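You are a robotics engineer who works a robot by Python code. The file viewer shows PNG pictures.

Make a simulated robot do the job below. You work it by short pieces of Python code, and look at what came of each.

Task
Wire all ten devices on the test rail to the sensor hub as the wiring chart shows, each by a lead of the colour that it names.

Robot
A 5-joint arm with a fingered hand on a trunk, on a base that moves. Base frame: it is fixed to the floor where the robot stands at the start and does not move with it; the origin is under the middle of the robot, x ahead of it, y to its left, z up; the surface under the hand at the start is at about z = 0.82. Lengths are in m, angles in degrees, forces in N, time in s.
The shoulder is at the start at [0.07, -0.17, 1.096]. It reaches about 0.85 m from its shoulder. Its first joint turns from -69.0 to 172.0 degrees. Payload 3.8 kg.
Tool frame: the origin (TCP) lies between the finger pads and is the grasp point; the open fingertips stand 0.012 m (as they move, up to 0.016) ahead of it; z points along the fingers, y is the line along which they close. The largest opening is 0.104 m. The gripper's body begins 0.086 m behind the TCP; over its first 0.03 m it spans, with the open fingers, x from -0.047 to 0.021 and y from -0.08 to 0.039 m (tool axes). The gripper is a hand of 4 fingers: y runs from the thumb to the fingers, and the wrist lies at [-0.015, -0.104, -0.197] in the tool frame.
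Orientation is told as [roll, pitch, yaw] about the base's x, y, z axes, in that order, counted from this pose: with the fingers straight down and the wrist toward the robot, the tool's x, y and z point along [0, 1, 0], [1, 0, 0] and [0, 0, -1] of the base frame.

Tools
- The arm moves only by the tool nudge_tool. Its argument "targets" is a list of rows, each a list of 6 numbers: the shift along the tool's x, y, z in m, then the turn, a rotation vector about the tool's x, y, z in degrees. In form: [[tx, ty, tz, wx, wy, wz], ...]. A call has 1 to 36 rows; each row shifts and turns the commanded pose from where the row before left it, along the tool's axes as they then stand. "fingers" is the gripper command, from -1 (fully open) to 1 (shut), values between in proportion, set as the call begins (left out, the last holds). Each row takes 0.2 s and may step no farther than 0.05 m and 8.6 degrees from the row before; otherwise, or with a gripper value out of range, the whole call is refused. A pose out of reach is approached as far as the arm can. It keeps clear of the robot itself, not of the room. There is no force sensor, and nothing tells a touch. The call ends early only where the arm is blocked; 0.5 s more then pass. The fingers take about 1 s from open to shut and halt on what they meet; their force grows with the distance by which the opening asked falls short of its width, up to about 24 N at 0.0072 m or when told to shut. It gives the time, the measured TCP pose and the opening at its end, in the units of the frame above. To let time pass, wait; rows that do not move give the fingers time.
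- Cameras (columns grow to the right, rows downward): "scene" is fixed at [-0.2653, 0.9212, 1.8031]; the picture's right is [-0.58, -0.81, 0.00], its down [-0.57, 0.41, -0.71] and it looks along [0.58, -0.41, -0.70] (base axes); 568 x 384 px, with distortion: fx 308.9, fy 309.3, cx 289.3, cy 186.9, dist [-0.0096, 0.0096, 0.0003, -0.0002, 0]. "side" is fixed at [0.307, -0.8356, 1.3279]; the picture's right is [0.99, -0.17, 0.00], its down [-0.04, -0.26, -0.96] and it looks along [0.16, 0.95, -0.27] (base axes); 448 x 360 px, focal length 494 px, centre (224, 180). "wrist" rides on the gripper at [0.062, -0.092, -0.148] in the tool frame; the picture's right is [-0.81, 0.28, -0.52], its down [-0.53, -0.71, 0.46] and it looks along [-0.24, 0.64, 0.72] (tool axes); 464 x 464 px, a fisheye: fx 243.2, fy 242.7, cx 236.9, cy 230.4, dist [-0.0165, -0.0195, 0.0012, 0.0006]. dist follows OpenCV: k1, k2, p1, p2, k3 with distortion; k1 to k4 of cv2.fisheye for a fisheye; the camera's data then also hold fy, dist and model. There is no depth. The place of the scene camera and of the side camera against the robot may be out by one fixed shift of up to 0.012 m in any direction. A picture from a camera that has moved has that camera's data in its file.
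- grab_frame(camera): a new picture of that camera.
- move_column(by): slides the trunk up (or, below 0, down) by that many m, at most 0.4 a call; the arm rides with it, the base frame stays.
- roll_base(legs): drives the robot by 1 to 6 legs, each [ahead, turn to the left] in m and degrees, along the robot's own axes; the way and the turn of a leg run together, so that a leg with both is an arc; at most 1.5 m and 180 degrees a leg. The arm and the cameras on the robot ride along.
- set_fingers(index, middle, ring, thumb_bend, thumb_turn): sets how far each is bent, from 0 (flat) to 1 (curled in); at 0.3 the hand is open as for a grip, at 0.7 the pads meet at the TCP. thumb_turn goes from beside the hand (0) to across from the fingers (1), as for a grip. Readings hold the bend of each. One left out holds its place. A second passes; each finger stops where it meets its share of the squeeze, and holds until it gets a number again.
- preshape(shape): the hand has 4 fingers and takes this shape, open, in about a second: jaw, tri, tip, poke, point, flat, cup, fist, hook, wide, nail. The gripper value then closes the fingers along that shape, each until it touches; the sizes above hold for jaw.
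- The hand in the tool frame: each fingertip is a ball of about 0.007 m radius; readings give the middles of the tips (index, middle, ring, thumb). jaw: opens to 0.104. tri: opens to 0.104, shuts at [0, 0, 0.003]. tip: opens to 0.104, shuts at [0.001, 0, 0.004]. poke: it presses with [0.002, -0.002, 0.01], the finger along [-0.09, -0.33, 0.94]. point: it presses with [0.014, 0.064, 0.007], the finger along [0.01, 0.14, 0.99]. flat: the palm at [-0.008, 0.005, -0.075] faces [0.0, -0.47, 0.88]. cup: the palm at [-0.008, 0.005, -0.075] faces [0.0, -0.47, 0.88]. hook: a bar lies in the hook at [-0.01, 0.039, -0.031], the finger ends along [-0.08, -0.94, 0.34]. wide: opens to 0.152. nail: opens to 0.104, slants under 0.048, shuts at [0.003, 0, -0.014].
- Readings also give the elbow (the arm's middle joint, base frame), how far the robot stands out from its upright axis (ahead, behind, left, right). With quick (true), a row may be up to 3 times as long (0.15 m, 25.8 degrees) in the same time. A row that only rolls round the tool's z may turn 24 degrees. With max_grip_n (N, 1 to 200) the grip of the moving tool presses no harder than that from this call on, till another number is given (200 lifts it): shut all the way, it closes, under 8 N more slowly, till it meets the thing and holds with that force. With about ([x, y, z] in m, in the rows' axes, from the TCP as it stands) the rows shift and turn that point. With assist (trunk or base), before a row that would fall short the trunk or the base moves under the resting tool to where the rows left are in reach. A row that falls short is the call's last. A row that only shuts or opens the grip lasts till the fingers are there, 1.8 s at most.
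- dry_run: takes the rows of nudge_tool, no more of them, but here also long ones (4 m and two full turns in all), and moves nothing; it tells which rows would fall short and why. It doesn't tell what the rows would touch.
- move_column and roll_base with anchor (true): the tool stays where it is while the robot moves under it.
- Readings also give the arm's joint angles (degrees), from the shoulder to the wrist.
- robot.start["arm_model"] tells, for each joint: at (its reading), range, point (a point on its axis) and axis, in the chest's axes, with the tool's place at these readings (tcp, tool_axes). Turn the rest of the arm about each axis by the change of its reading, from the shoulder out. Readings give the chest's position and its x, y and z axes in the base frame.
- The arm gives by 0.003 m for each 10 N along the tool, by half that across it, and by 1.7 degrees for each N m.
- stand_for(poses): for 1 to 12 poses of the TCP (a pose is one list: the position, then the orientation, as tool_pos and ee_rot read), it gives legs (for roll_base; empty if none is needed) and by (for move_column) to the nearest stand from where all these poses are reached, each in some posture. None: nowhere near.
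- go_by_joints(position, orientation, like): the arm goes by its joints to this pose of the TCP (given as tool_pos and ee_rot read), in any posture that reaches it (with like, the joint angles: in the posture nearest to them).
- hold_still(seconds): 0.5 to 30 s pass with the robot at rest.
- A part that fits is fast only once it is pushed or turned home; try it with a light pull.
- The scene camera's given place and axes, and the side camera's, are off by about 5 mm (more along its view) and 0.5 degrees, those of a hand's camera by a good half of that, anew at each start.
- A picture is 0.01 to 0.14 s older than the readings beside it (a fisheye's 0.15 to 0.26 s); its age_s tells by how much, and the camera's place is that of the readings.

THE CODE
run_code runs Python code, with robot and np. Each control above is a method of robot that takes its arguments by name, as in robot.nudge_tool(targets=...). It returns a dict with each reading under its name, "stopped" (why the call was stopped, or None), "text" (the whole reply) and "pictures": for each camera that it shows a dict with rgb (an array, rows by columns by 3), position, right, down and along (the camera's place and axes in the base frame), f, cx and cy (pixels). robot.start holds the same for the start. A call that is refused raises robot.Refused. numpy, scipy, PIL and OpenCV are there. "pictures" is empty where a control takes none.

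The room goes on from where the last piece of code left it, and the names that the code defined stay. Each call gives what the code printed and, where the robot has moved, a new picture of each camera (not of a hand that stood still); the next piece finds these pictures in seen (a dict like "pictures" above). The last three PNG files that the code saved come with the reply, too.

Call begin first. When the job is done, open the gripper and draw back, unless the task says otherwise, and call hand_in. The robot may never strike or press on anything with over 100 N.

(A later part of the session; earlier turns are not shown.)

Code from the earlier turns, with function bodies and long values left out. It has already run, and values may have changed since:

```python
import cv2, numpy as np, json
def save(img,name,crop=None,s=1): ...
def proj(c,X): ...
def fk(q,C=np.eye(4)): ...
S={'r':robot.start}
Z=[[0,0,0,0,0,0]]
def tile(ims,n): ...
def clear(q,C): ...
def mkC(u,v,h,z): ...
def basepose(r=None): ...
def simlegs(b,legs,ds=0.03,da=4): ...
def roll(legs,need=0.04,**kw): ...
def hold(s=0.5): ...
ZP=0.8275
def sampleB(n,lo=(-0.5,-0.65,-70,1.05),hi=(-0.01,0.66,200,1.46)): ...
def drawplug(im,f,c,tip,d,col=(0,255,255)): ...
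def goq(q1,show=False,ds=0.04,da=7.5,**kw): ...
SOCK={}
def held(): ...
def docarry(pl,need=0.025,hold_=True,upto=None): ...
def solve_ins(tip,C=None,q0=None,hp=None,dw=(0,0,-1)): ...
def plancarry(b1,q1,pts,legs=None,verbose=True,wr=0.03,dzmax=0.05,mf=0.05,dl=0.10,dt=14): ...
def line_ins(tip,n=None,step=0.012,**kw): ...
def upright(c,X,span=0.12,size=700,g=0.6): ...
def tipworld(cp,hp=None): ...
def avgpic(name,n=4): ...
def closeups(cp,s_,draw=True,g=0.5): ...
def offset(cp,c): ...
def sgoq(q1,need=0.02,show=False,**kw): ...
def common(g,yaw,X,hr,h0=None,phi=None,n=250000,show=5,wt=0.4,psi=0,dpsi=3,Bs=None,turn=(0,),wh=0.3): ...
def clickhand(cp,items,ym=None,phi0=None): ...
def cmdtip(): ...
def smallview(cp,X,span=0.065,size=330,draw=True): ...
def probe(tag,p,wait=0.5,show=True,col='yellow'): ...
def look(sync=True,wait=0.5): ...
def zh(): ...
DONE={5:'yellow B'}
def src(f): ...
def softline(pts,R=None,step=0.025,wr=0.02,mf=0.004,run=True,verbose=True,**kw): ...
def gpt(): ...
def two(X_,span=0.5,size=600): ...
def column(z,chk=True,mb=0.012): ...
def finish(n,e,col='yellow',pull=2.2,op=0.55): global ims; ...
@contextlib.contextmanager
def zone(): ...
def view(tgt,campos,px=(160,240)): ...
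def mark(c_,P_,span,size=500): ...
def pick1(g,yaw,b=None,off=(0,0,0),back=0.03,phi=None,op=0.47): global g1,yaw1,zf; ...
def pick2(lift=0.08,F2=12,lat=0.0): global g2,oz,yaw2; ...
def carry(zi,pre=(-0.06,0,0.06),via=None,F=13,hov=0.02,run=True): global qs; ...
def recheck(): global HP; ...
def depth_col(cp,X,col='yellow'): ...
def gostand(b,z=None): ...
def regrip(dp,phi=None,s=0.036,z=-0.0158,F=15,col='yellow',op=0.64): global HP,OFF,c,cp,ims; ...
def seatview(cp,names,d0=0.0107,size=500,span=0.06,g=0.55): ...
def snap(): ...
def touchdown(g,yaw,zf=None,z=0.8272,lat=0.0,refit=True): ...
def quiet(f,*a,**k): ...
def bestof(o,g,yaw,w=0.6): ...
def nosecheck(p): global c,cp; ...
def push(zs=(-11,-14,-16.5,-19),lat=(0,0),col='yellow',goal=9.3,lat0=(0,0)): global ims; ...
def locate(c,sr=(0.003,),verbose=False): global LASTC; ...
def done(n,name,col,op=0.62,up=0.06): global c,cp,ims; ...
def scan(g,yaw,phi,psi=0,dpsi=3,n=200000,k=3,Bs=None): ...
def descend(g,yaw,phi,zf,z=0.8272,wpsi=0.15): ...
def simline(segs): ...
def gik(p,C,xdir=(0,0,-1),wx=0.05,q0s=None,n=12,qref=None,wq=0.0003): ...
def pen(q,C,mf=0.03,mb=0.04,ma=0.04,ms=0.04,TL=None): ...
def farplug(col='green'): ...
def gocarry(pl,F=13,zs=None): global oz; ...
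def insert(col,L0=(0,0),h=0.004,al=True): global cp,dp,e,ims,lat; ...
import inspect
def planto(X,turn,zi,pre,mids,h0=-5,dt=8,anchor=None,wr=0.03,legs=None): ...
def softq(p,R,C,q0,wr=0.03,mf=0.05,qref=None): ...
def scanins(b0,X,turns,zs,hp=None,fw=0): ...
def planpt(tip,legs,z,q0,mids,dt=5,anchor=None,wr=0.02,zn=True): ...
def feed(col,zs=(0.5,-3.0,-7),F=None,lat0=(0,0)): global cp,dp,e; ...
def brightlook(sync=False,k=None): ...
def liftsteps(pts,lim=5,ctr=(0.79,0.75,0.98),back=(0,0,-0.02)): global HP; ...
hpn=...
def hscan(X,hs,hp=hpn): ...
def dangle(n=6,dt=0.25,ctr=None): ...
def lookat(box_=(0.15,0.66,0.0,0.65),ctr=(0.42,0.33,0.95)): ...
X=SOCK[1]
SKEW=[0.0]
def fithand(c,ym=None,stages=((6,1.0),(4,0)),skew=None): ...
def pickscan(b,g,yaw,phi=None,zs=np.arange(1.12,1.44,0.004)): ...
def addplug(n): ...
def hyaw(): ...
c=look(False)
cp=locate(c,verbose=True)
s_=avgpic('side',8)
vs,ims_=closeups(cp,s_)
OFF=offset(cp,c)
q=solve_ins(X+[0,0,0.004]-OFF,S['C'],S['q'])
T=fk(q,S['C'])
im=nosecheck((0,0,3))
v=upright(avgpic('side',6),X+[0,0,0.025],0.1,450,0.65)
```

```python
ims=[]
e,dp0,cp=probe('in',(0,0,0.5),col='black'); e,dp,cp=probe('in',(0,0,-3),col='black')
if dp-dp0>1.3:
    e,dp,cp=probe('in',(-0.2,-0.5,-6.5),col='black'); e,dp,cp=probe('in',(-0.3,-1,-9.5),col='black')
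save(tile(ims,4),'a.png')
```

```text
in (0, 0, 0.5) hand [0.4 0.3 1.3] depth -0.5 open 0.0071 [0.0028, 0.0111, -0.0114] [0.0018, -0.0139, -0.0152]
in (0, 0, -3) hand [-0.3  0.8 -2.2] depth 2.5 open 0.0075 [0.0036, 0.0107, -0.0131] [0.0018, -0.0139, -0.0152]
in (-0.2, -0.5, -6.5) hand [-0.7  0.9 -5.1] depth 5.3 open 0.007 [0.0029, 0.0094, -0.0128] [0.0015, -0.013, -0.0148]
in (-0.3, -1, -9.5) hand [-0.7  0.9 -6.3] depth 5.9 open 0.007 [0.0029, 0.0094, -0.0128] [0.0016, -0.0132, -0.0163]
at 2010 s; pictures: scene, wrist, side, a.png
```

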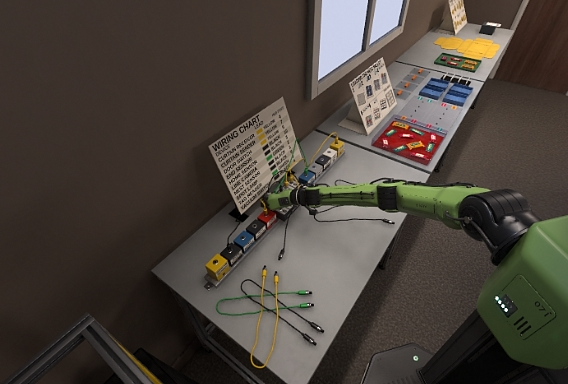

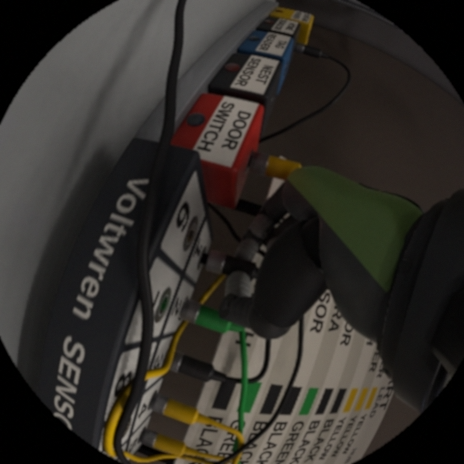

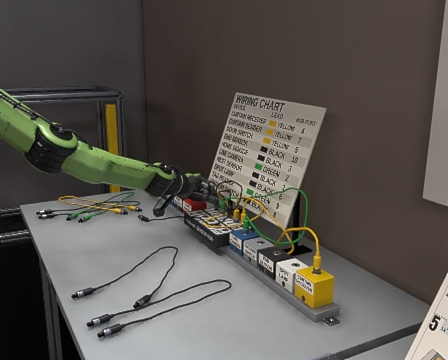

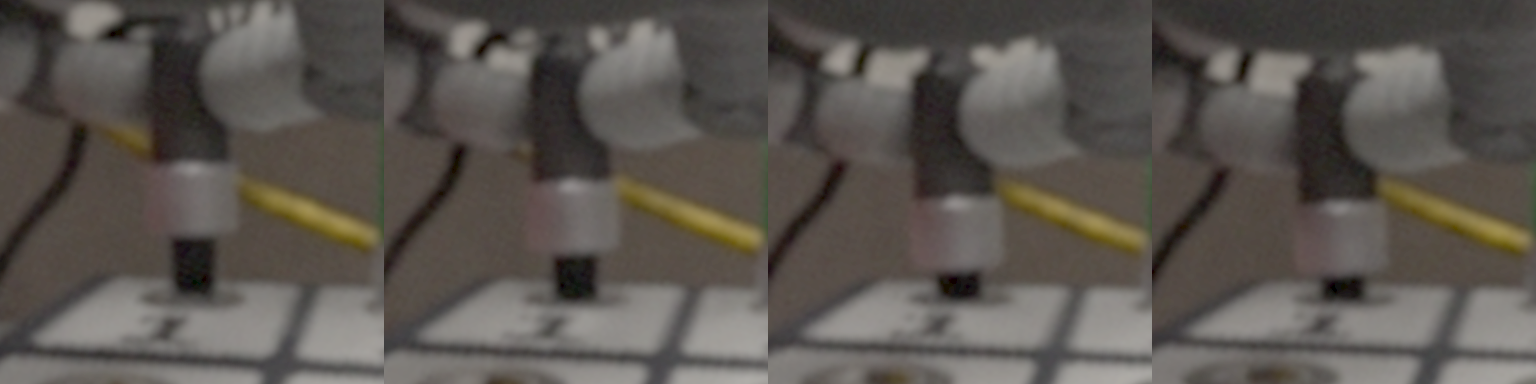

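```python
robot.nudge_tool(targets=Z,fingers=1.0,max_grip_n=15); ims=[]
e,dp,cp=push((-12.5,-15,-17,-19),(0.2,-1.9),'black'); save(tile(ims,4),'a.png')
```

```text
push (0.2, -1.9, -12.5) hand [-0.5  1.  -7.8] depth 6.7 open 0.0074 [0.0029, 0.0094, -0.0128] [0.0009, -0.0131, -0.0156]
push (0.5, -2.5, -15) hand [-0.5  0.9 -8.5] depth 7.4 open 0.0074 [0.0029, 0.0094, -0.0128] [0.0023, -0.0129, -0.0144]
push (0.8, -3.1, -17) hand [  0.7  -0.5 -12.1] depth 11.1 open 0.0074 [0.0029, 0.0094, -0.0128] [0.0024, -0.0124, -0.015]
at 2013 s; pictures: scene, wrist, side, a.png
```

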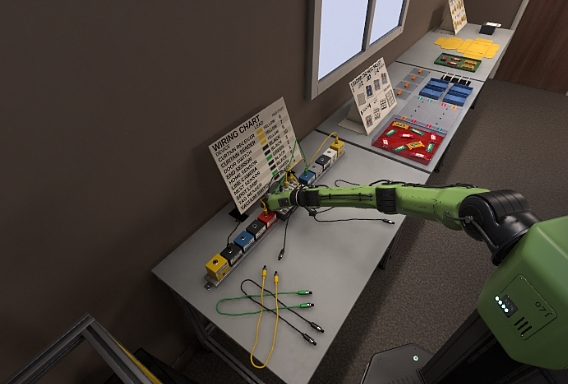

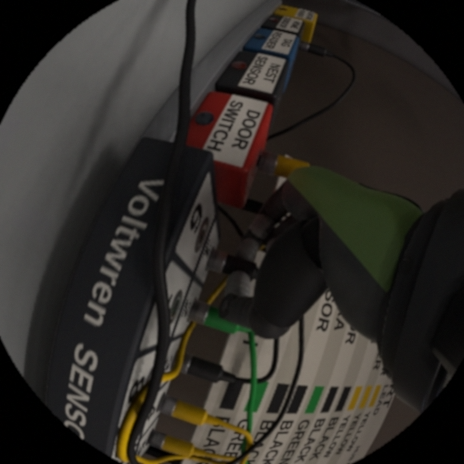

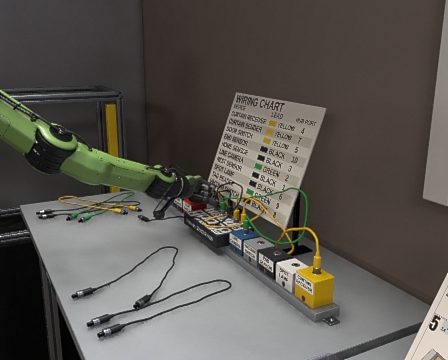

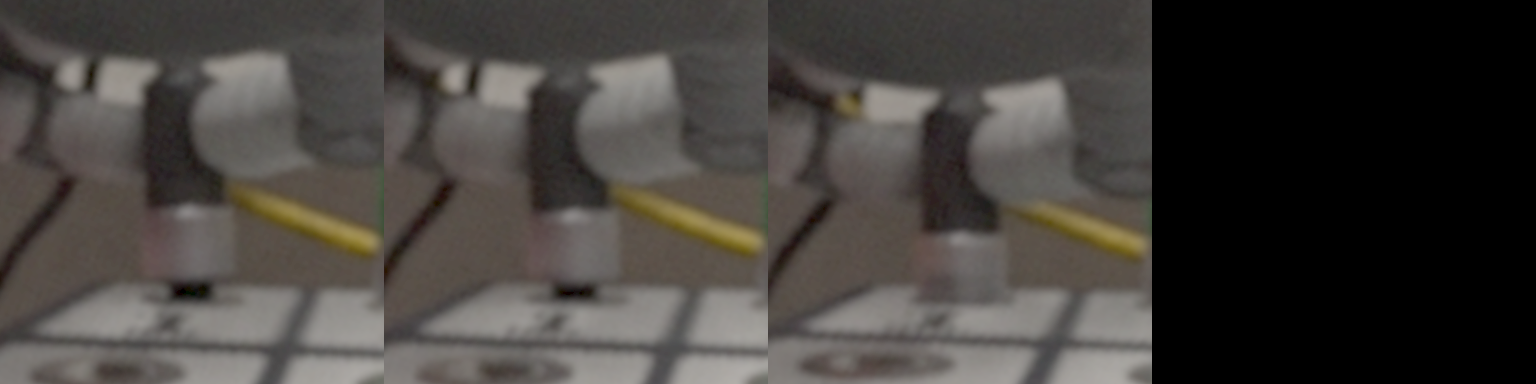

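```python
def done(n,name,col,op=0.66,up=0.10,back=0.06):
    global ims,c,cp
    ims=[]; finish(n,e,col,op=op); z=zh(); R=S['Tc'][:3,:3].copy(); p=gpt()
    softline([p-0.03*z+[0,0,0.005]],R=R,step=0.008,wr=0.05,mf=0.001,run=True,verbose=False,ds=0.012); softline([p-back*z+[0,0,0.02]],R=R,step=0.01,wr=0.05,mf=0.002,ds=0.015)
    c=look(); cp=locate(c); print('final depth %.1f'%depth_col(cp,X,col))
    DONE[n]=name; addplug(n); ims+=[cv2.resize(seatview(cp,[n])[0],(384,384))]; save(np.hstack(ims),'a.png')
    softline([p-(back+0.03)*z+[0,0,0.05]],R=R,step=0.015,wr=0.05,verbose=False); column(S['C'][2,3]+up,False)
import re
exec(inspect.getsource(softline).replace("if mc<0.015 or ms<0.035","if mc<min(0.015,c0_-0.003) or ms<0.035").replace("    rv=rvec(R@R0.T)","    c0_=clear(q,C); c0_=min(c0_['b'][0],c0_['a'][0])\n    rv=rvec(R@R0.T)"),globals())
done(1,'black Bk','black',op=0.68); save(lookat(),'b.png')
```

```text
pull (0, 0, np.float64(-8.7)) hand [ -0.3  -0.1 -10.5] depth 11.5 open 0.0074 [0.0029, 0.0094, -0.0128] [0.0026, -0.0143, -0.0157]
open 0.0157 tips [[0.0028, 0.0144, -0.0126], [-0.0088, -0.0024, -0.0582]] [0.0032, -0.0163, -0.0151]
depth open 11.4
softline end [-15.  62.  74. -15.  -1.] [0.577 0.319 0.917] x [-0.5   0.11 -0.86] z [ 0.8  -0.33 -0.51] clear 0.046 self 0.244 f 0.003
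final depth 12.8
at 2023 s; pictures: scene, wrist, side, a.png, b.png
```

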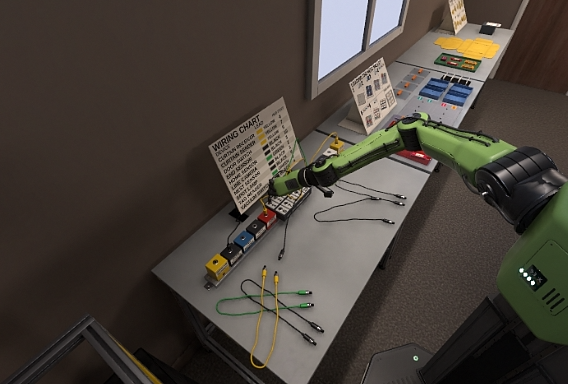

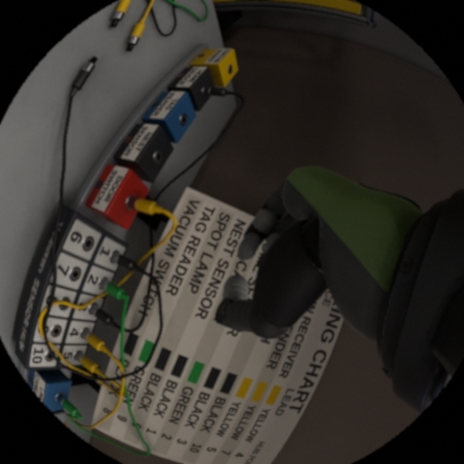

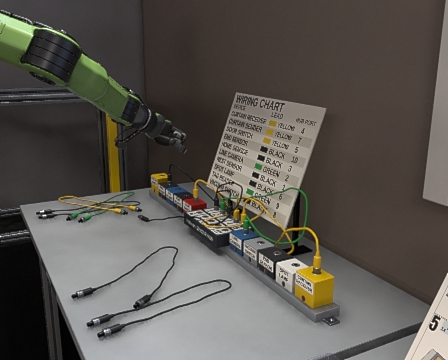

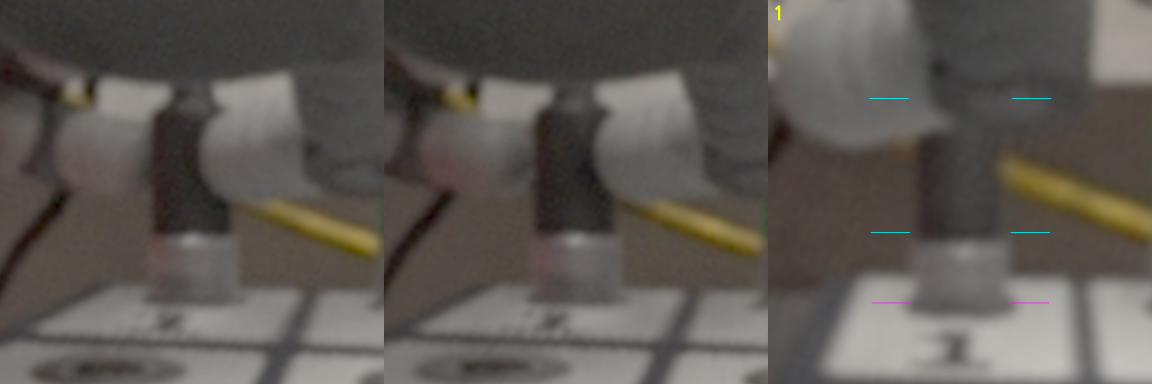

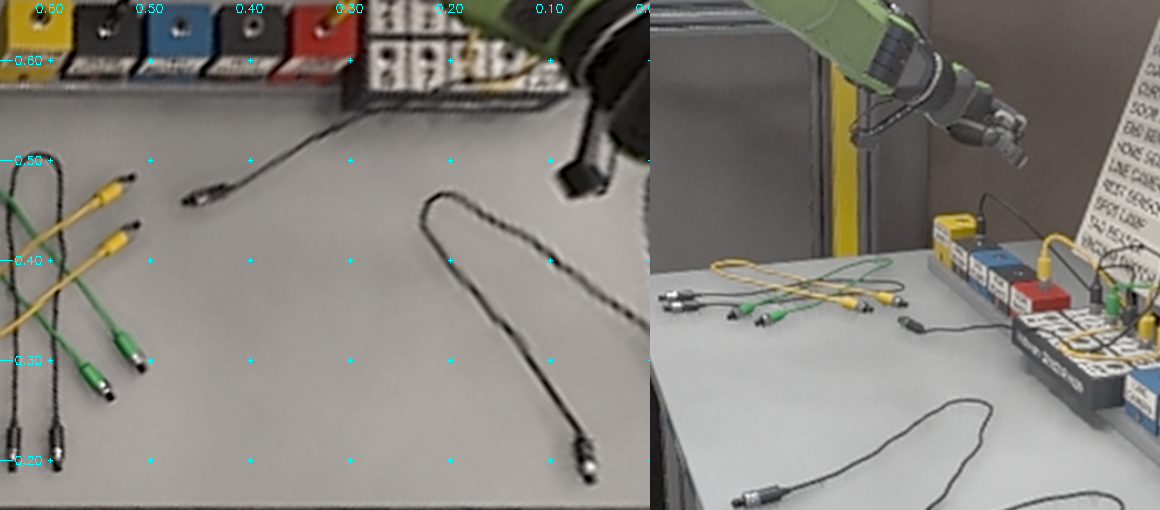

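```python
X=SOCK['NEST']; hscan(X,range(-40,11,10))
g=np.array([0.467,0.433,ZP]); yaw=110
Bs=sampleB(400000,lo=(-0.35,0.1,30,1.1),hi=(-0.01,0.66,110,1.42))
o=quiet(common,g,yaw,X,(-35,-5),-18,wt=0.2,turn=(0,-10,-20,-30),Bs=Bs,wh=0.3,dpsi=2,show=30); b=bestof(o,g,yaw,w=1.0)
for bb in (basepose()[:3],basepose()[:3]+[0,0,8],basepose()[:3]+[0,0,16]): pickscan(bb,g,yaw)
scanins(basepose(),X,(10,0,-10,-20),(1.2,1.26,1.32),hpn)
```

```text
h -40 []
h -30 []
h -20 []
h -10 []
h 0 ['plugDOOR 15.6(f4)']
h 10 ['plugDOOR 9.8(f5)', 'plugbDOOR 14.4(f5)']
base [-0.19  0.46 61.61  1.32] psi 0.1 [-44.  66.  71.   9. 112.] | turn -20 z 1.36 h -16 dh -0.1 [  9.  36.  58.   2. -35.] s -29.6 sens 1.5
base [-0.14  0.54 54.66  1.34] psi 0.3 [-45.  63.  71.  14. 104.] | turn -20 z 1.32 h -18 dh -0.1 [ -1.  41.  77.  -6. -29.] s -29.7 sens 1.9
base [-0.15  0.55 54.8   1.34] psi -0.2 [-45.  62.  68.  16. 103.] | turn -20 z 1.32 h -18 dh 0.3 [ -2.  42.  76.  -4. -28.] s -29.6 sens 2.2
[-0.22  0.41 50.21] z 1.184 psi -10.1 [-38.  85.  92.  -7. 119.] jm 28
[-0.22  0.41 58.21] z 1.244 psi -0.4 [-46.  82.  81.   2. 126.] jm 20
[-0.22  0.41 66.21] z 1.304 psi -0.0 [-44.  69.  69.   8. 118.] jm 22
10 1.26 h 17 dh 6.6 [-14.  66.  48.  39.  -5.] f 0.0044 plugDOOR b 0.048 a 0.083
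10 1.32 h 7 dh 6.7 [ -7.  57.  45.  30. -13.] f 0.0119 plugDOOR b 0.050 a 0.096
0 1.2 h -15 dh -6.9 [ -2.  60.  83. -21.  -8.] f 0.0145 railL b 0.045 a 0.120
0 1.26 h -12 dh -1.4 [  1.  52.  73.  -9. -17.] f 0.0145 railL b 0.046 a 0.120
0 1.32 h -11 dh -0.0 [  6.  45.  60.   0. -25.] f 0.0145 railL b 0.046 a 0.120
-10 1.2 h -24 dh -2.3 [ 20.  36.  81. -33. -37.] f 0.0145 railL b 0.042 a 0.067
-10 1.26 h -22 dh -1.8 [ 19.  33.  71. -21. -39.] f 0.0145 railL b 0.043 a 0.116
-10 1.32 h -20 dh -1.0 [ 20.  30.  57.  -8. -43.] f 0.0145 railL b 0.043 a 0.120
-20 1.2 h -25 dh -1.0 [ 31.  20.  74. -32. -54.] f 0.0145 railL b 0.041 a 0.055
-20 1.26 h -24 dh -0.9 [ 29.  19.  64. -20. -55.] f 0.0145 railL b 0.042 a 0.109
-20 1.32 h -23 dh -0.6 [ 31.  17.  49.  -7. -57.] f 0.0145 railL b 0.042 a 0.120
at 2023 s; pictures: none, as the robot has not moved
```

```python
column(1.46,False); b0=basepose()
with zone(): sgoq(np.array([-44,69,69,8,118.]),0.03)
roll([[0,16]],0.03)
pick1(g,yaw)
```

```text
legs [[0, 16]] clear 0.106 free 0.149 end [-0.2206  0.4099 66.2099]
t 2029.8 stop None tcp [0.4653 0.4324 0.9684] open 0.0167 q [-43.6  68.6  68.8   8.1 117.2] chest [-0.2192  0.4109  1.4619] hd 66.08
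open 0.0271 tips [[0.0021, 0.0212, -0.0135], [-0.0096, -0.004, -0.0478]] [0.0017, -0.0216, -0.0145]
z 1.304 psi -0.3 [-43.  69.  69.   8. 118.]
plug [  0.4672   0.4334 106.0914] rms 6.2
shift [0.2 0.4 0. ] -3.9 hover q [-44.  69.  63.  14. 118.] pick q [-44.  70.  71.   4. 122.] [1.1 0.  0. ] {'f': -0.001, 'b': 0.043, 'a': 0.121, 's': 0.267}
at 2033 s; pictures: scene, wrist, side, p.png
```

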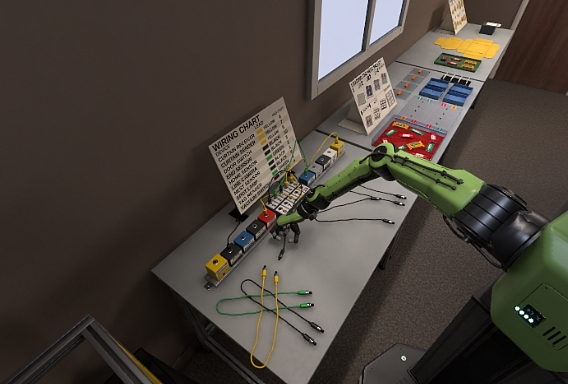

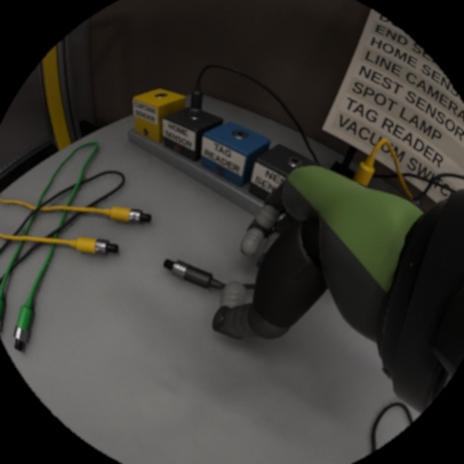

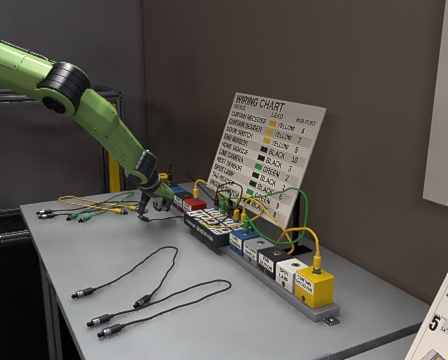

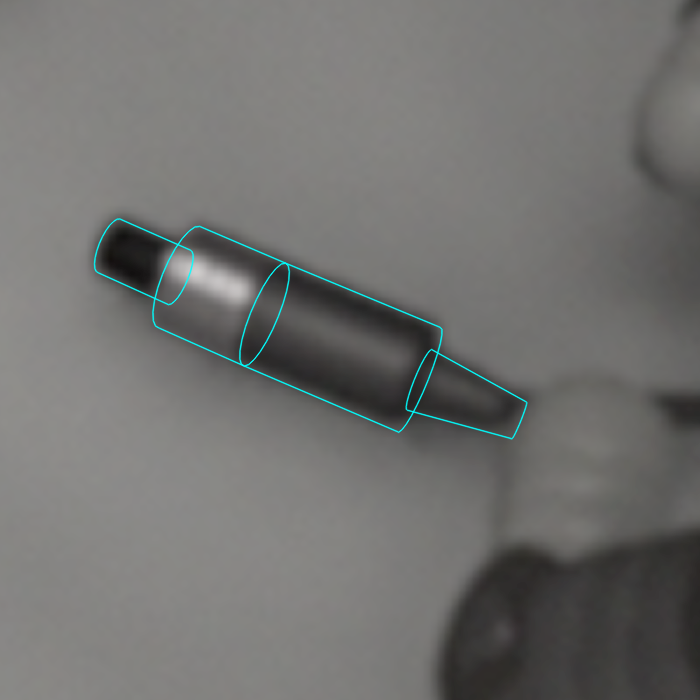

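```python
SKEW[0]=0.0; pick2(0.10); column(1.46,False)
AEX=SOCK[1]+[0,0,0.051]
pl=planpt([0.56,0.50,1.22],[[0,-24]],1.46,[25,40,90,-50,-30],[(0.46,0.46,1.13)],dt=3,anchor=AEX)
```

```text
z 1.308 psi 0.1 [-43.  68.  71.   4. 120.]
refit [2.  0.1] 1.2 rms 7.3
e [-0.3 -0.  -0. ]
stopped None tips [0.8267 0.8283] lag [-0.7  0.7  2.8]
open 0.0165 tips [[0.0032, 0.0126, -0.0142], [-0.0096, -0.004, -0.0478]] [0.0033, -0.017, -0.0156]
hand fit tip [ 0.0317 -0.0014  0.0059] phi 58.9 skew 0.0 pinch at s=0.0358 y=-0.0014 z=-0.0126 rms 9.4 tips z -0.0131 -0.0148 sep 0.0254
opening 0.009
hand fit tip [ 0.0323 -0.0014  0.0052] phi 59.7 skew 0.0 pinch at s=0.0363 y=-0.0014 z=-0.0131 rms 8.2 tips z -0.0131 -0.0148 sep 0.0254
0.009
end q [ 31.  31.  94. -67. -41.] [0.571 0.496 1.25 ]
0 [ 0. -3.] z 1.46 [-41.  69.  73.   3. 109.] [0.47 0.46 0.98] [0.47 0.42 0.98] rot 6 d [-0.4  0.9 -0.2] clr 0.037
1 [ 0. -3.] z 1.46 [-38.  72.  80.  -4.  90.] [0.48 0.48 1.  ] [0.48 0.44 1.  ] rot 16 d [-0.5  0.8 -0.4] clr 0.044
2 [ 0. -3.] z 1.46 [-32.  72.  92. -23.  69.] [0.48 0.49 1.04] [0.49 0.45 1.04] rot 22 d [-0.4  0.6 -0.7] clr 0.060
3 [ 0. -3.] z 1.46 [-23.  68. 103. -42.  47.] [0.48 0.49 1.08] [0.49 0.46 1.08] rot 23 d [-0.2  0.5 -0.8] clr 0.084
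4 [ 0. -3.] z 1.46 [-12.  61. 107. -50.  27.] [0.49 0.5  1.13] [0.5  0.46 1.13] rot 21 d [-0.1  0.4 -0.9] clr 0.120
5 [ 0. -3.] z 1.46 [  0.  52. 106. -55.   8.] [0.51 0.5  1.17] [0.52 0.46 1.17] rot 16 d [-0.   0.3 -0.9] clr 0.151
6 [ 0. -3.] z 1.46 [ 13.  43. 103. -60. -12.] [0.54 0.51 1.2 ] [0.54 0.47 1.2 ] rot 10 d [ 0.   0.2 -1. ] clr 0.177
7 [ 0. -3.] z 1.46 [ 25.  34.  98. -65. -31.] [0.56 0.51 1.23] [0.56 0.47 1.23] rot 4 d [ 0.   0.1 -1. ] clr 0.174
steps 8 worst 0.037 last 0.170 dq [  6.  -4.  -3.  -2. -10.] box [0.47 0.42 0.97] [0.56 0.51 1.23]
max dist to anchor 0.386
at 2045 s; pictures: scene, wrist, side, a.png
```

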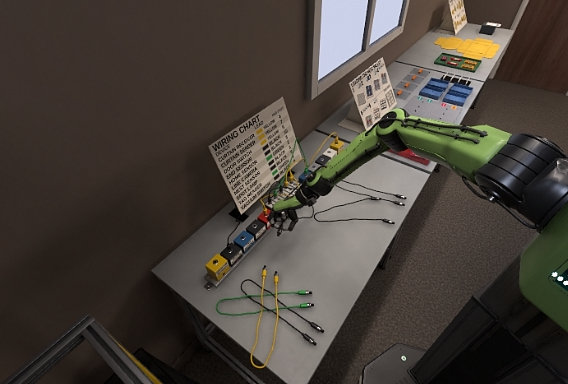

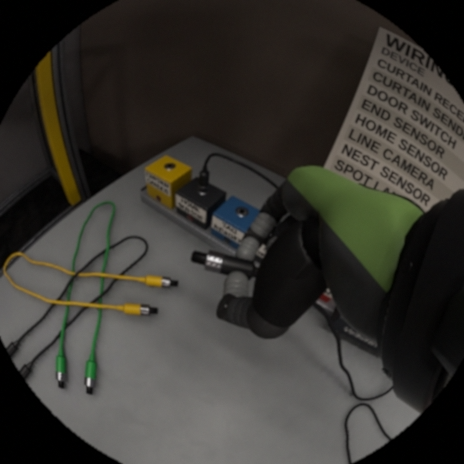

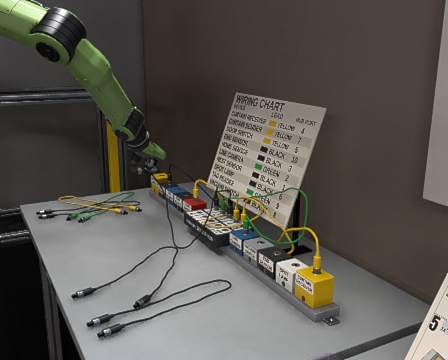

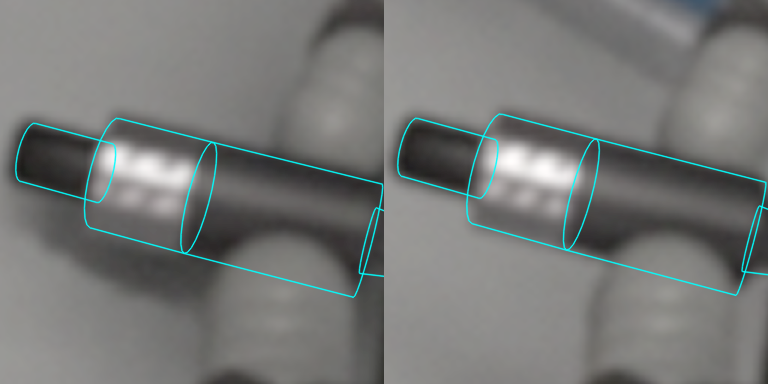

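```python
robot.nudge_tool(targets=Z,fingers=1.0,max_grip_n=13)
print(docarry(pl,0.02)); goq(pl['q1'],ds=0.02,da=6); hold(1.5); recheck()
save(two(np.array([0.6,0.38,1.06]),0.6,600),'a.png')
c=look(); cp=c; s_=avgpic('side',6); vs,ims_=closeups(cp,s_); save(tile(ims_,2),'b.png')
```

```text
t 2067.8 stop None tcp [0.5627 0.4695 1.2348] open 0.0092 q [ 25.3  34.5  97.7 -64.6 -31.1] chest [-0.2204  0.4102  1.4588] hd 41.94
True
hand fit tip [ 0.034  -0.0009  0.0015] phi 66.0 skew 0.0 pinch at s=0.0361 y=-0.0009 z=-0.0132 rms 3.0 tips z -0.0136 -0.0147 sep 0.0252
at 2071 s; pictures: scene, wrist, side, h.png, a.png, b.png
```

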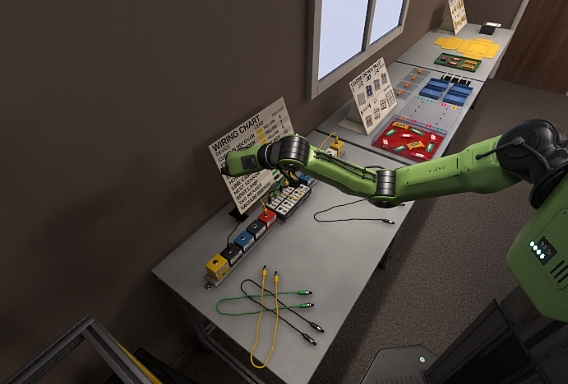

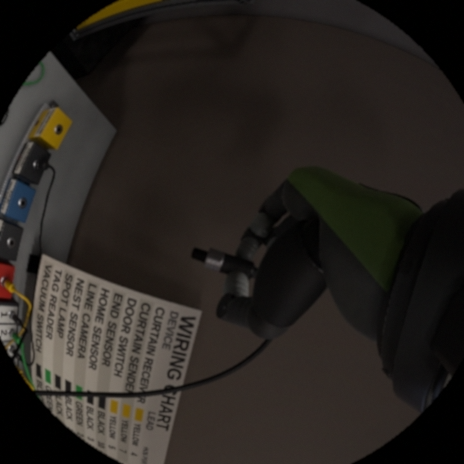

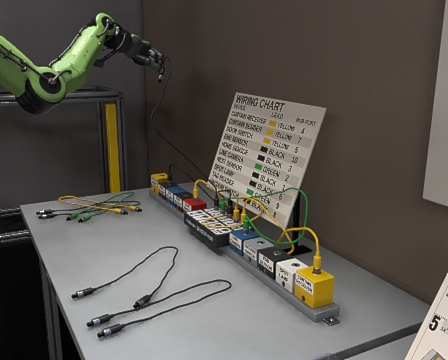

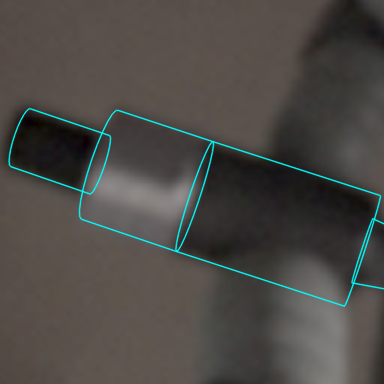

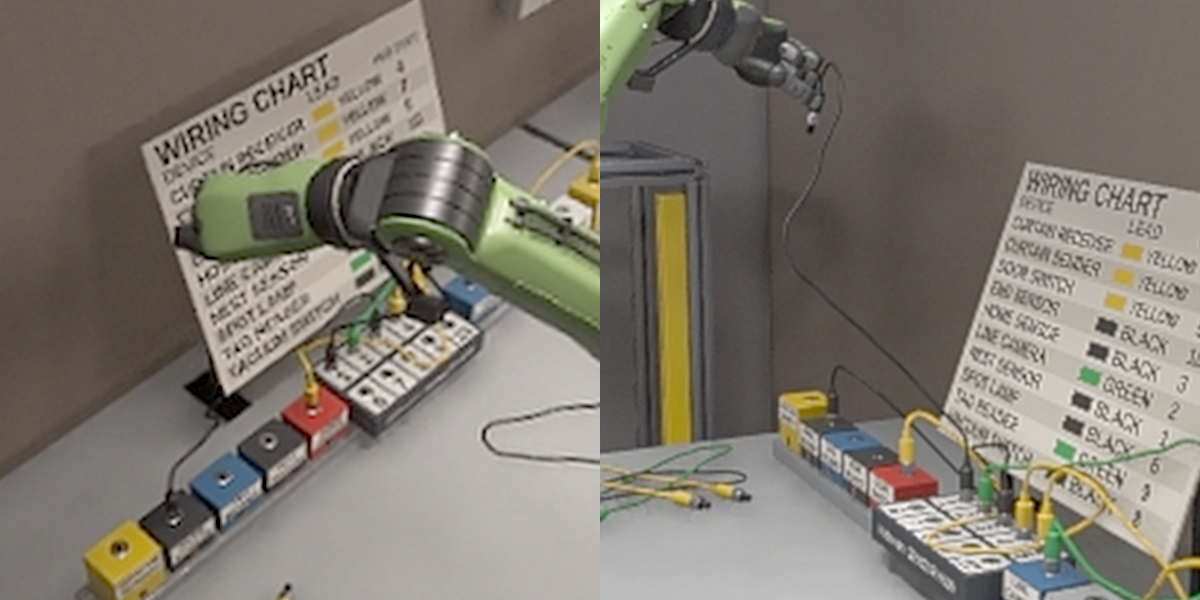

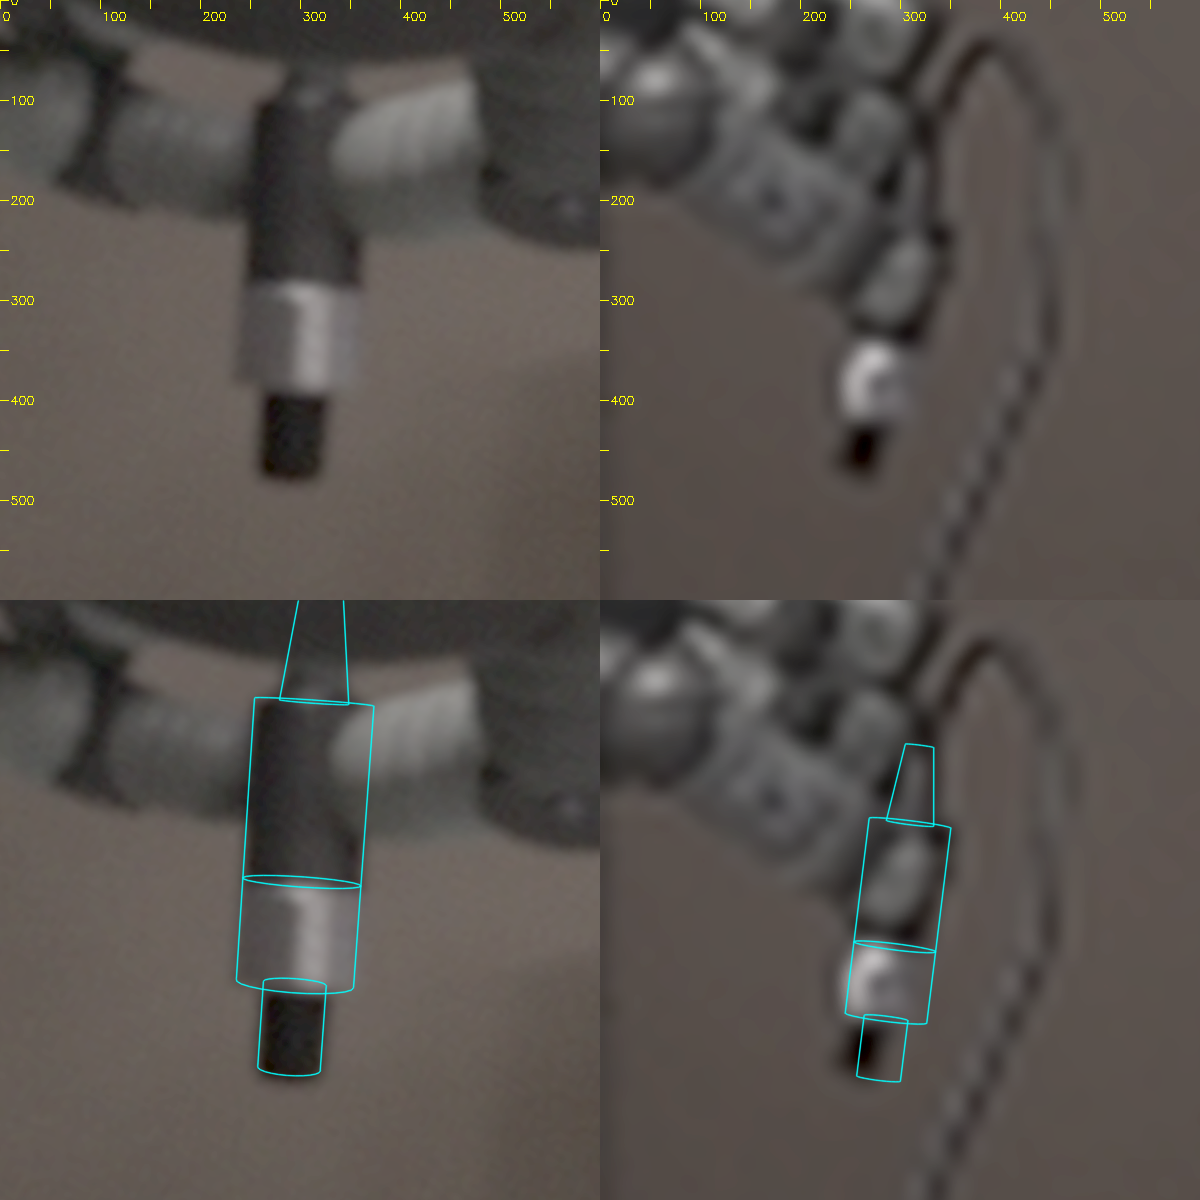

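```python
HP=clickhand(cp,[(vs[0],np.array([289.,471]),(308,190),0.0003),(vs[1],np.array([256.,474]),(312,230),0.0005)])
line_ins([0.63,0.55,1.235],step=0.015); hold(1.0); print(S['q'].round(0),np.linalg.norm(cmdtip()+[0,0,0.06]-AEX)); im1=two(np.array([0.62,0.4,1.06]),0.65,500)
line_ins([0.70,0.55,1.235],step=0.015); hold(1.5); print(S['q'].round(0),np.linalg.norm(cmdtip()+[0,0,0.06]-AEX),clear(S['q'],S['C'])['f'],held())
save(np.vstack([im1,two(np.array([0.62,0.4,1.06]),0.65,500)]),'a.png')
```

```text
tip [ 0.0349 -0.003  -0.0018] phi 71.3 skew -3.1 pinch at s=0.0358 y=-0.0011 z=-0.0132 res [-0.3  0.   0.2  0.2 -0.1 -0.2 -0.2 -1.2  0.4  0.3]
[ 39.  26.  74. -41. -55.] 0.45037661843199656
[ 55.  25.  45. -26. -61.] 0.4553384438307881 (np.float64(0.11054953661376754), 'wall') True
at 2077 s; pictures: scene, wrist, side, a.png
```

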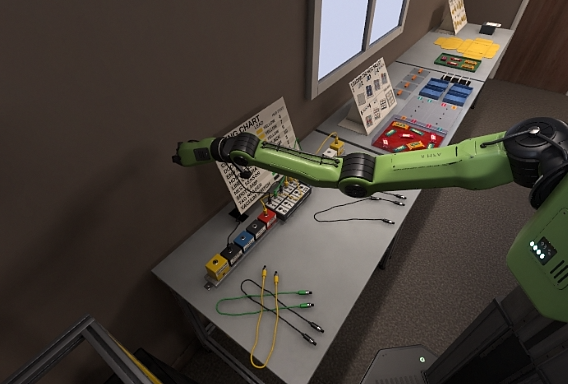

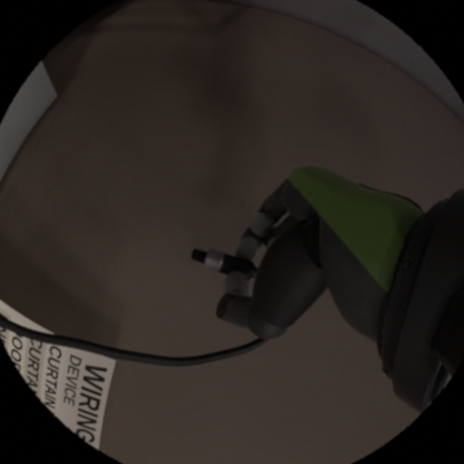

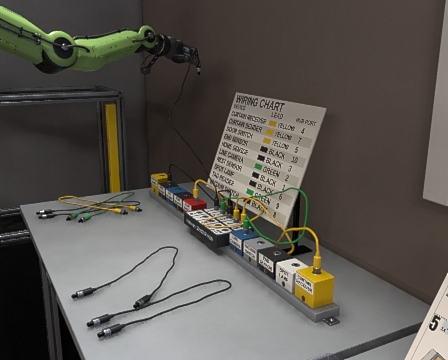

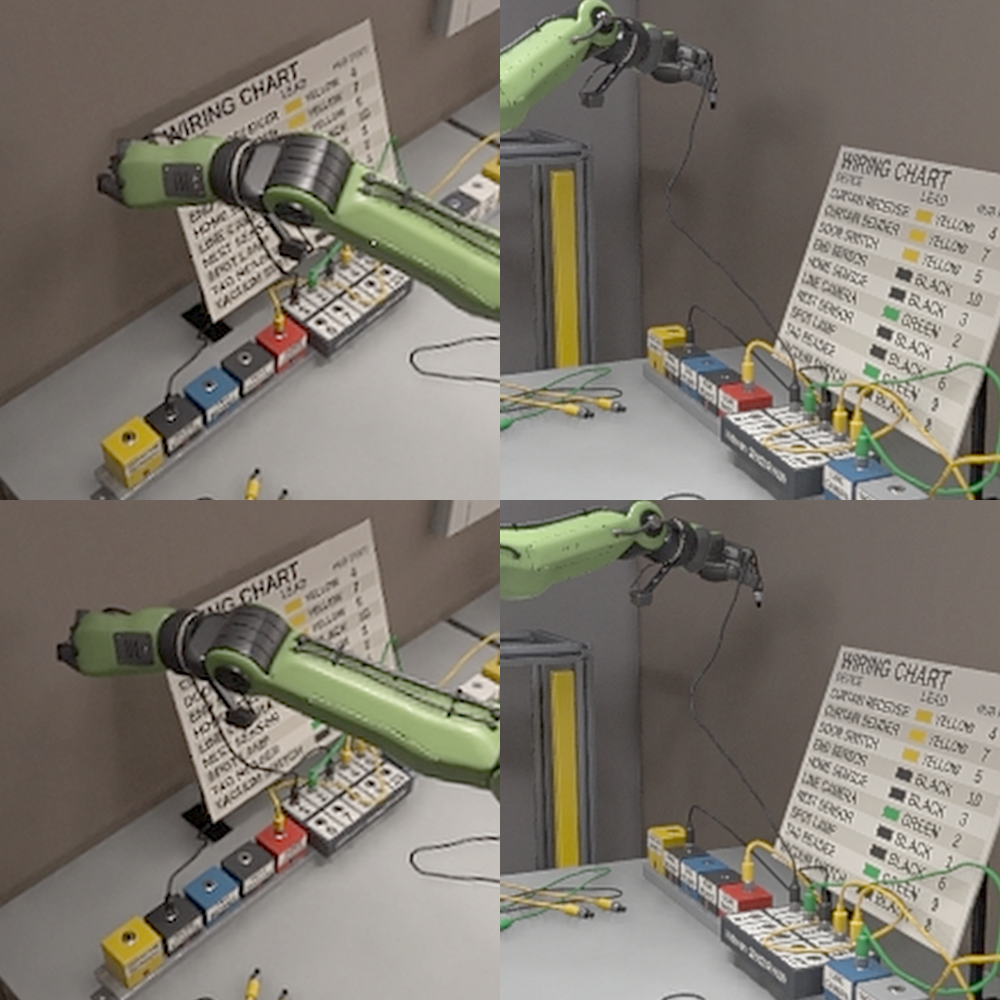

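```python
pl=planpt([0.725,0.70,1.04],[[0.09,0],[0,10]],1.36,[45,30,50,-25,-55],[(0.72,0.63,1.19)],dt=2.5,anchor=AEX-[0,0,0.03])
```

```text
end q [ 42.  29.  47. -17. -54.] [0.738 0.698 1.073]
0 [0.09 0.  ] z 1.44 [ 49.  26.  54. -29. -61.] [0.69 0.54 1.26] [0.76 0.6  1.24] rot 2 d [ 0. -0. -1.] clr 0.062
1 [0.  2.5] z 1.42 [ 41.  27.  62. -27. -59.] [0.74 0.59 1.22] [0.74 0.63 1.2 ] rot 5 d [ 0.1 -0.  -1. ] clr 0.064
2 [0.  2.5] z 1.40 [ 41.  28.  59. -24. -58.] [0.74 0.62 1.19] [0.73 0.66 1.17] rot 4 d [ 0.1 -0.  -1. ] clr 0.084
3 [0.  2.5] z 1.38 [ 41.  28.  54. -21. -56.] [0.74 0.65 1.14] [0.73 0.68 1.12] rot 3 d [ 0. -0. -1.] clr 0.082
4 [0.  2.5] z 1.36 [ 42.  29.  49. -18. -55.] [0.74 0.67 1.1 ] [0.73 0.71 1.08] rot 1 d [ 0. -0. -1.] clr 0.046
steps 5 worst 0.046 last 0.038 dq [ 0.  0. -2.  1.  1.] box [0.69 0.54 1.08] [0.76 0.71 1.26]
max dist to anchor 0.477
at 2077 s; pictures: none, as the robot has not moved
```

```python
column(1.43,False)
b0=basepose(); legs=[[0.08,0],[0,10]]; b1=np.r_[simlegs(b0,legs)[-1][:3],1.35]; C1=mkC(*b1); q1=solve_ins(np.array([0.72,0.69,1.035]),C1,np.array([42,29,47,-17,-54.]))
with zone(): pl=plancarry(b1,q1,[S['Tc'][:3,3],[0.725,0.62,1.17],fk(q1,C1)[:3,3]],legs=legs,dt=2.5,dl=0.027,wr=0.02,mf=0.03)
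print(np.linalg.norm(pl['trace']-(AEX-[0,0,0.03]),axis=1).round(2))
print(docarry(pl,0.02)); goq(q1,ds=0.02,da=5); hold(1.5)
save(two(np.array([0.66,0.48,0.98]),0.6,600),'a.png')
```

```text
0 [0.03 0.  ] z 1.42 [ 54.  25.  46. -26. -61.] [0.71 0.55 1.23] [0.73 0.57 1.22] rot 0 d [-0.  0. -1.] clr 0.097
1 [0.03 0.  ] z 1.41 [ 50.  24.  50. -26. -60.] [0.72 0.57 1.21] [0.74 0.59 1.2 ] rot 1 d [ 0.  0. -1.] clr 0.089
2 [0.03 0.  ] z 1.40 [ 47.  24.  53. -25. -59.] [0.72 0.6  1.19] [0.74 0.62 1.18] rot 2 d [ 0.  0. -1.] clr 0.082
3 [0.  2.5] z 1.38 [ 45.  25.  54. -23. -58.] [0.74 0.61 1.16] [0.73 0.65 1.15] rot 3 d [ 0.  0. -1.] clr 0.082
4 [0.  2.5] z 1.37 [ 44.  26.  52. -21. -57.] [0.74 0.63 1.14] [0.73 0.67 1.13] rot 2 d [ 0.  0. -1.] clr 0.086
5 [0.  2.5] z 1.36 [ 43.  28.  50. -20. -55.] [0.74 0.64 1.11] [0.73 0.68 1.1 ] rot 1 d [ 0.  0. -1.] clr 0.063
6 [0.  2.5] z 1.35 [ 43.  29.  48. -19. -54.] [0.74 0.66 1.09] [0.73 0.7  1.08] rot 1 d [-0.  0. -1.] clr 0.046
steps 7 worst 0.046 last 0.035 dq [-1.  1. -1.  2.  0.] box [0.71 0.55 1.08] [0.74 0.7  1.24]
[0.43 0.43 0.44 0.43 0.43 0.44 0.44 0.43 0.44 0.44 0.43 0.45 0.44 0.43 0.45 0.44 0.43 0.45 0.44 0.43 0.45]
t 2099.3 stop None tcp [0.7281 0.6997 1.0744] open 0.0091 q [ 42.5  29.2  48.7 -19.6 -53.5] chest [-0.1609  0.462   1.3508] hd 52.06
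True
at 2102 s; pictures: scene, wrist, side, a.png
```

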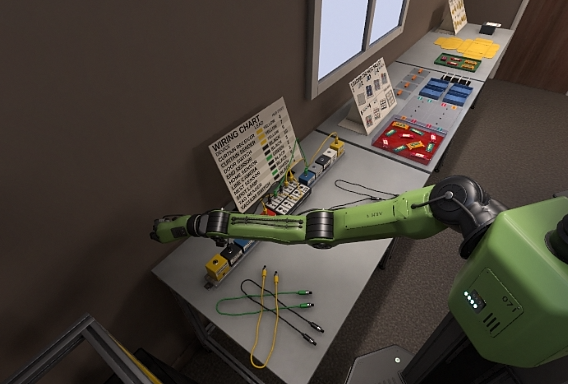

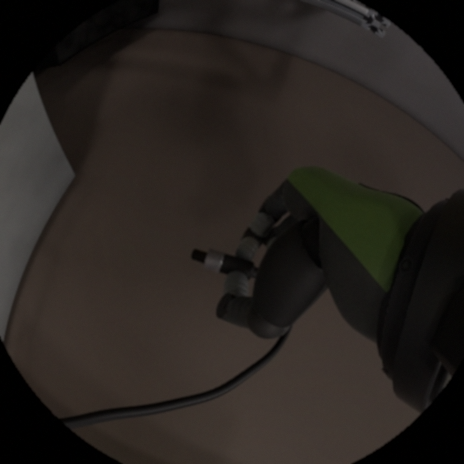

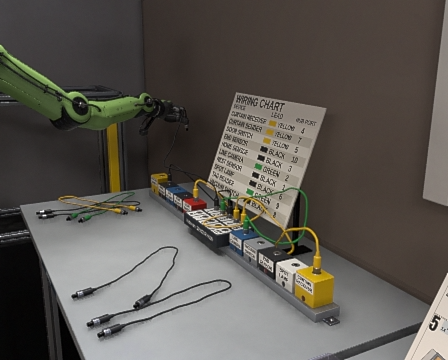

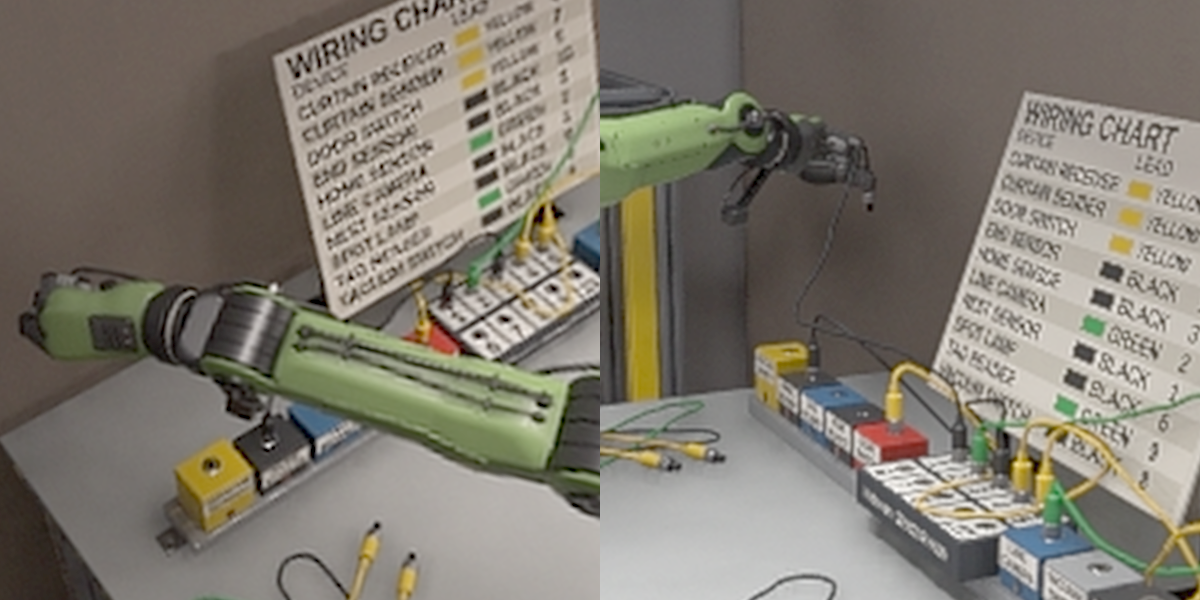

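```python
scanins(basepose(),X,(-10,-16,-22,-28),(1.24,1.30,1.36))
```

```text
-10 1.24 h -5 dh 3.9 [ -7.  55.  87.  -7. -20.] f 0.0163 railL b 0.045 a 0.112
-10 1.3 h -7 dh 1.2 [ -3.  45.  77.  -1. -29.] f 0.0163 railL b 0.045 a 0.112
-10 1.36 h -9 dh 1.1 [  2.  38.  64.   8. -37.] f 0.0163 railL b 0.044 a 0.112
-16 1.24 h -18 dh -2.3 [  6.  38.  89. -23. -37.] f 0.0163 railL b 0.041 a 0.093
-16 1.3 h -16 dh -1.1 [  6.  34.  78. -11. -41.] f 0.0163 railL b 0.042 a 0.112
-16 1.36 h -15 dh -0.2 [  9.  29.  64.   1. -47.] f 0.0163 railL b 0.042 a 0.112
-22 1.24 h -22 dh -1.5 [ 14.  27.  87. -27. -50.] f 0.0163 railL b 0.039 a 0.067
-22 1.3 h -21 dh -1.0 [ 13.  24.  76. -15. -52.] f 0.0163 railL b 0.040 a 0.112
-22 1.36 h -20 dh -0.4 [ 16.  21.  61.  -2. -55.] f 0.0163 railL b 0.040 a 0.112
-28 1.24 h -24 dh -0.9 [ 20.  17.  83. -27. -60.] f 0.0163 railL b 0.038 a 0.059
-28 1.3 h -23 dh -0.6 [ 19.  15.  72. -15. -61.] f 0.0163 railL b 0.039 a 0.112
-28 1.36 h -23 dh -0.3 [ 22.  13.  56.  -2. -63.] f 0.0163 railL b 0.039 a 0.112
at 2102 s; pictures: none, as the robot has not moved
```

```python
b0=basepose(); legs=[[0,-22]]; b1=np.r_[simlegs(b0,legs)[-1][:3],1.46]; C1=mkC(*b1); q1=solve_ins(np.array([0.62,0.44,1.22]),C1,np.array([30,25,80,-35,-52.]))
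with zone(): pl=plancarry(b1,q1,[S['Tc'][:3,3],[0.70,0.58,1.20],fk(q1,C1)[:3,3]],legs=legs,dt=3.2,wr=0.02,mf=0.03,verbose=False)
print(np.linalg.norm(pl['trace']-(AEX-[0,0,0.03]),axis=1).round(2))
assert np.linalg.norm(pl['trace']-(AEX-[0,0,0.03]),axis=1).max()<0.465
print(docarry(pl,0.02)); goq(q1,ds=0.02,da=5); hold(1.0)
im1=two(np.array([0.6,0.38,1.04]),0.6,500)
line_ins([0.61,0.435,1.12],step=0.015); column(1.40,False); hold(1)
save(np.vstack([im1,two(np.array([0.6,0.38,0.98]),0.6,500)]),'a.png')
```

```text
steps 7 worst 0.037 last 0.144 dq [-1.  0.  3. -2.  0.] box [0.64 0.43 1.07] [0.74 0.7  1.25]
[0.45 0.45 0.42 0.43 0.44 0.41 0.42 0.44 0.41 0.42 0.43 0.41 0.41 0.41 0.4  0.4  0.4  0.39 0.39 0.39 0.38]
t 2122.4 stop None tcp [0.642  0.4344 1.2531] open 0.0078 q [ 26.7  27.1  93.7 -46.6 -51.3] chest [-0.161   0.4639  1.4595] hd 29.95
True
at 2129 s; pictures: scene, wrist, side, a.png
```

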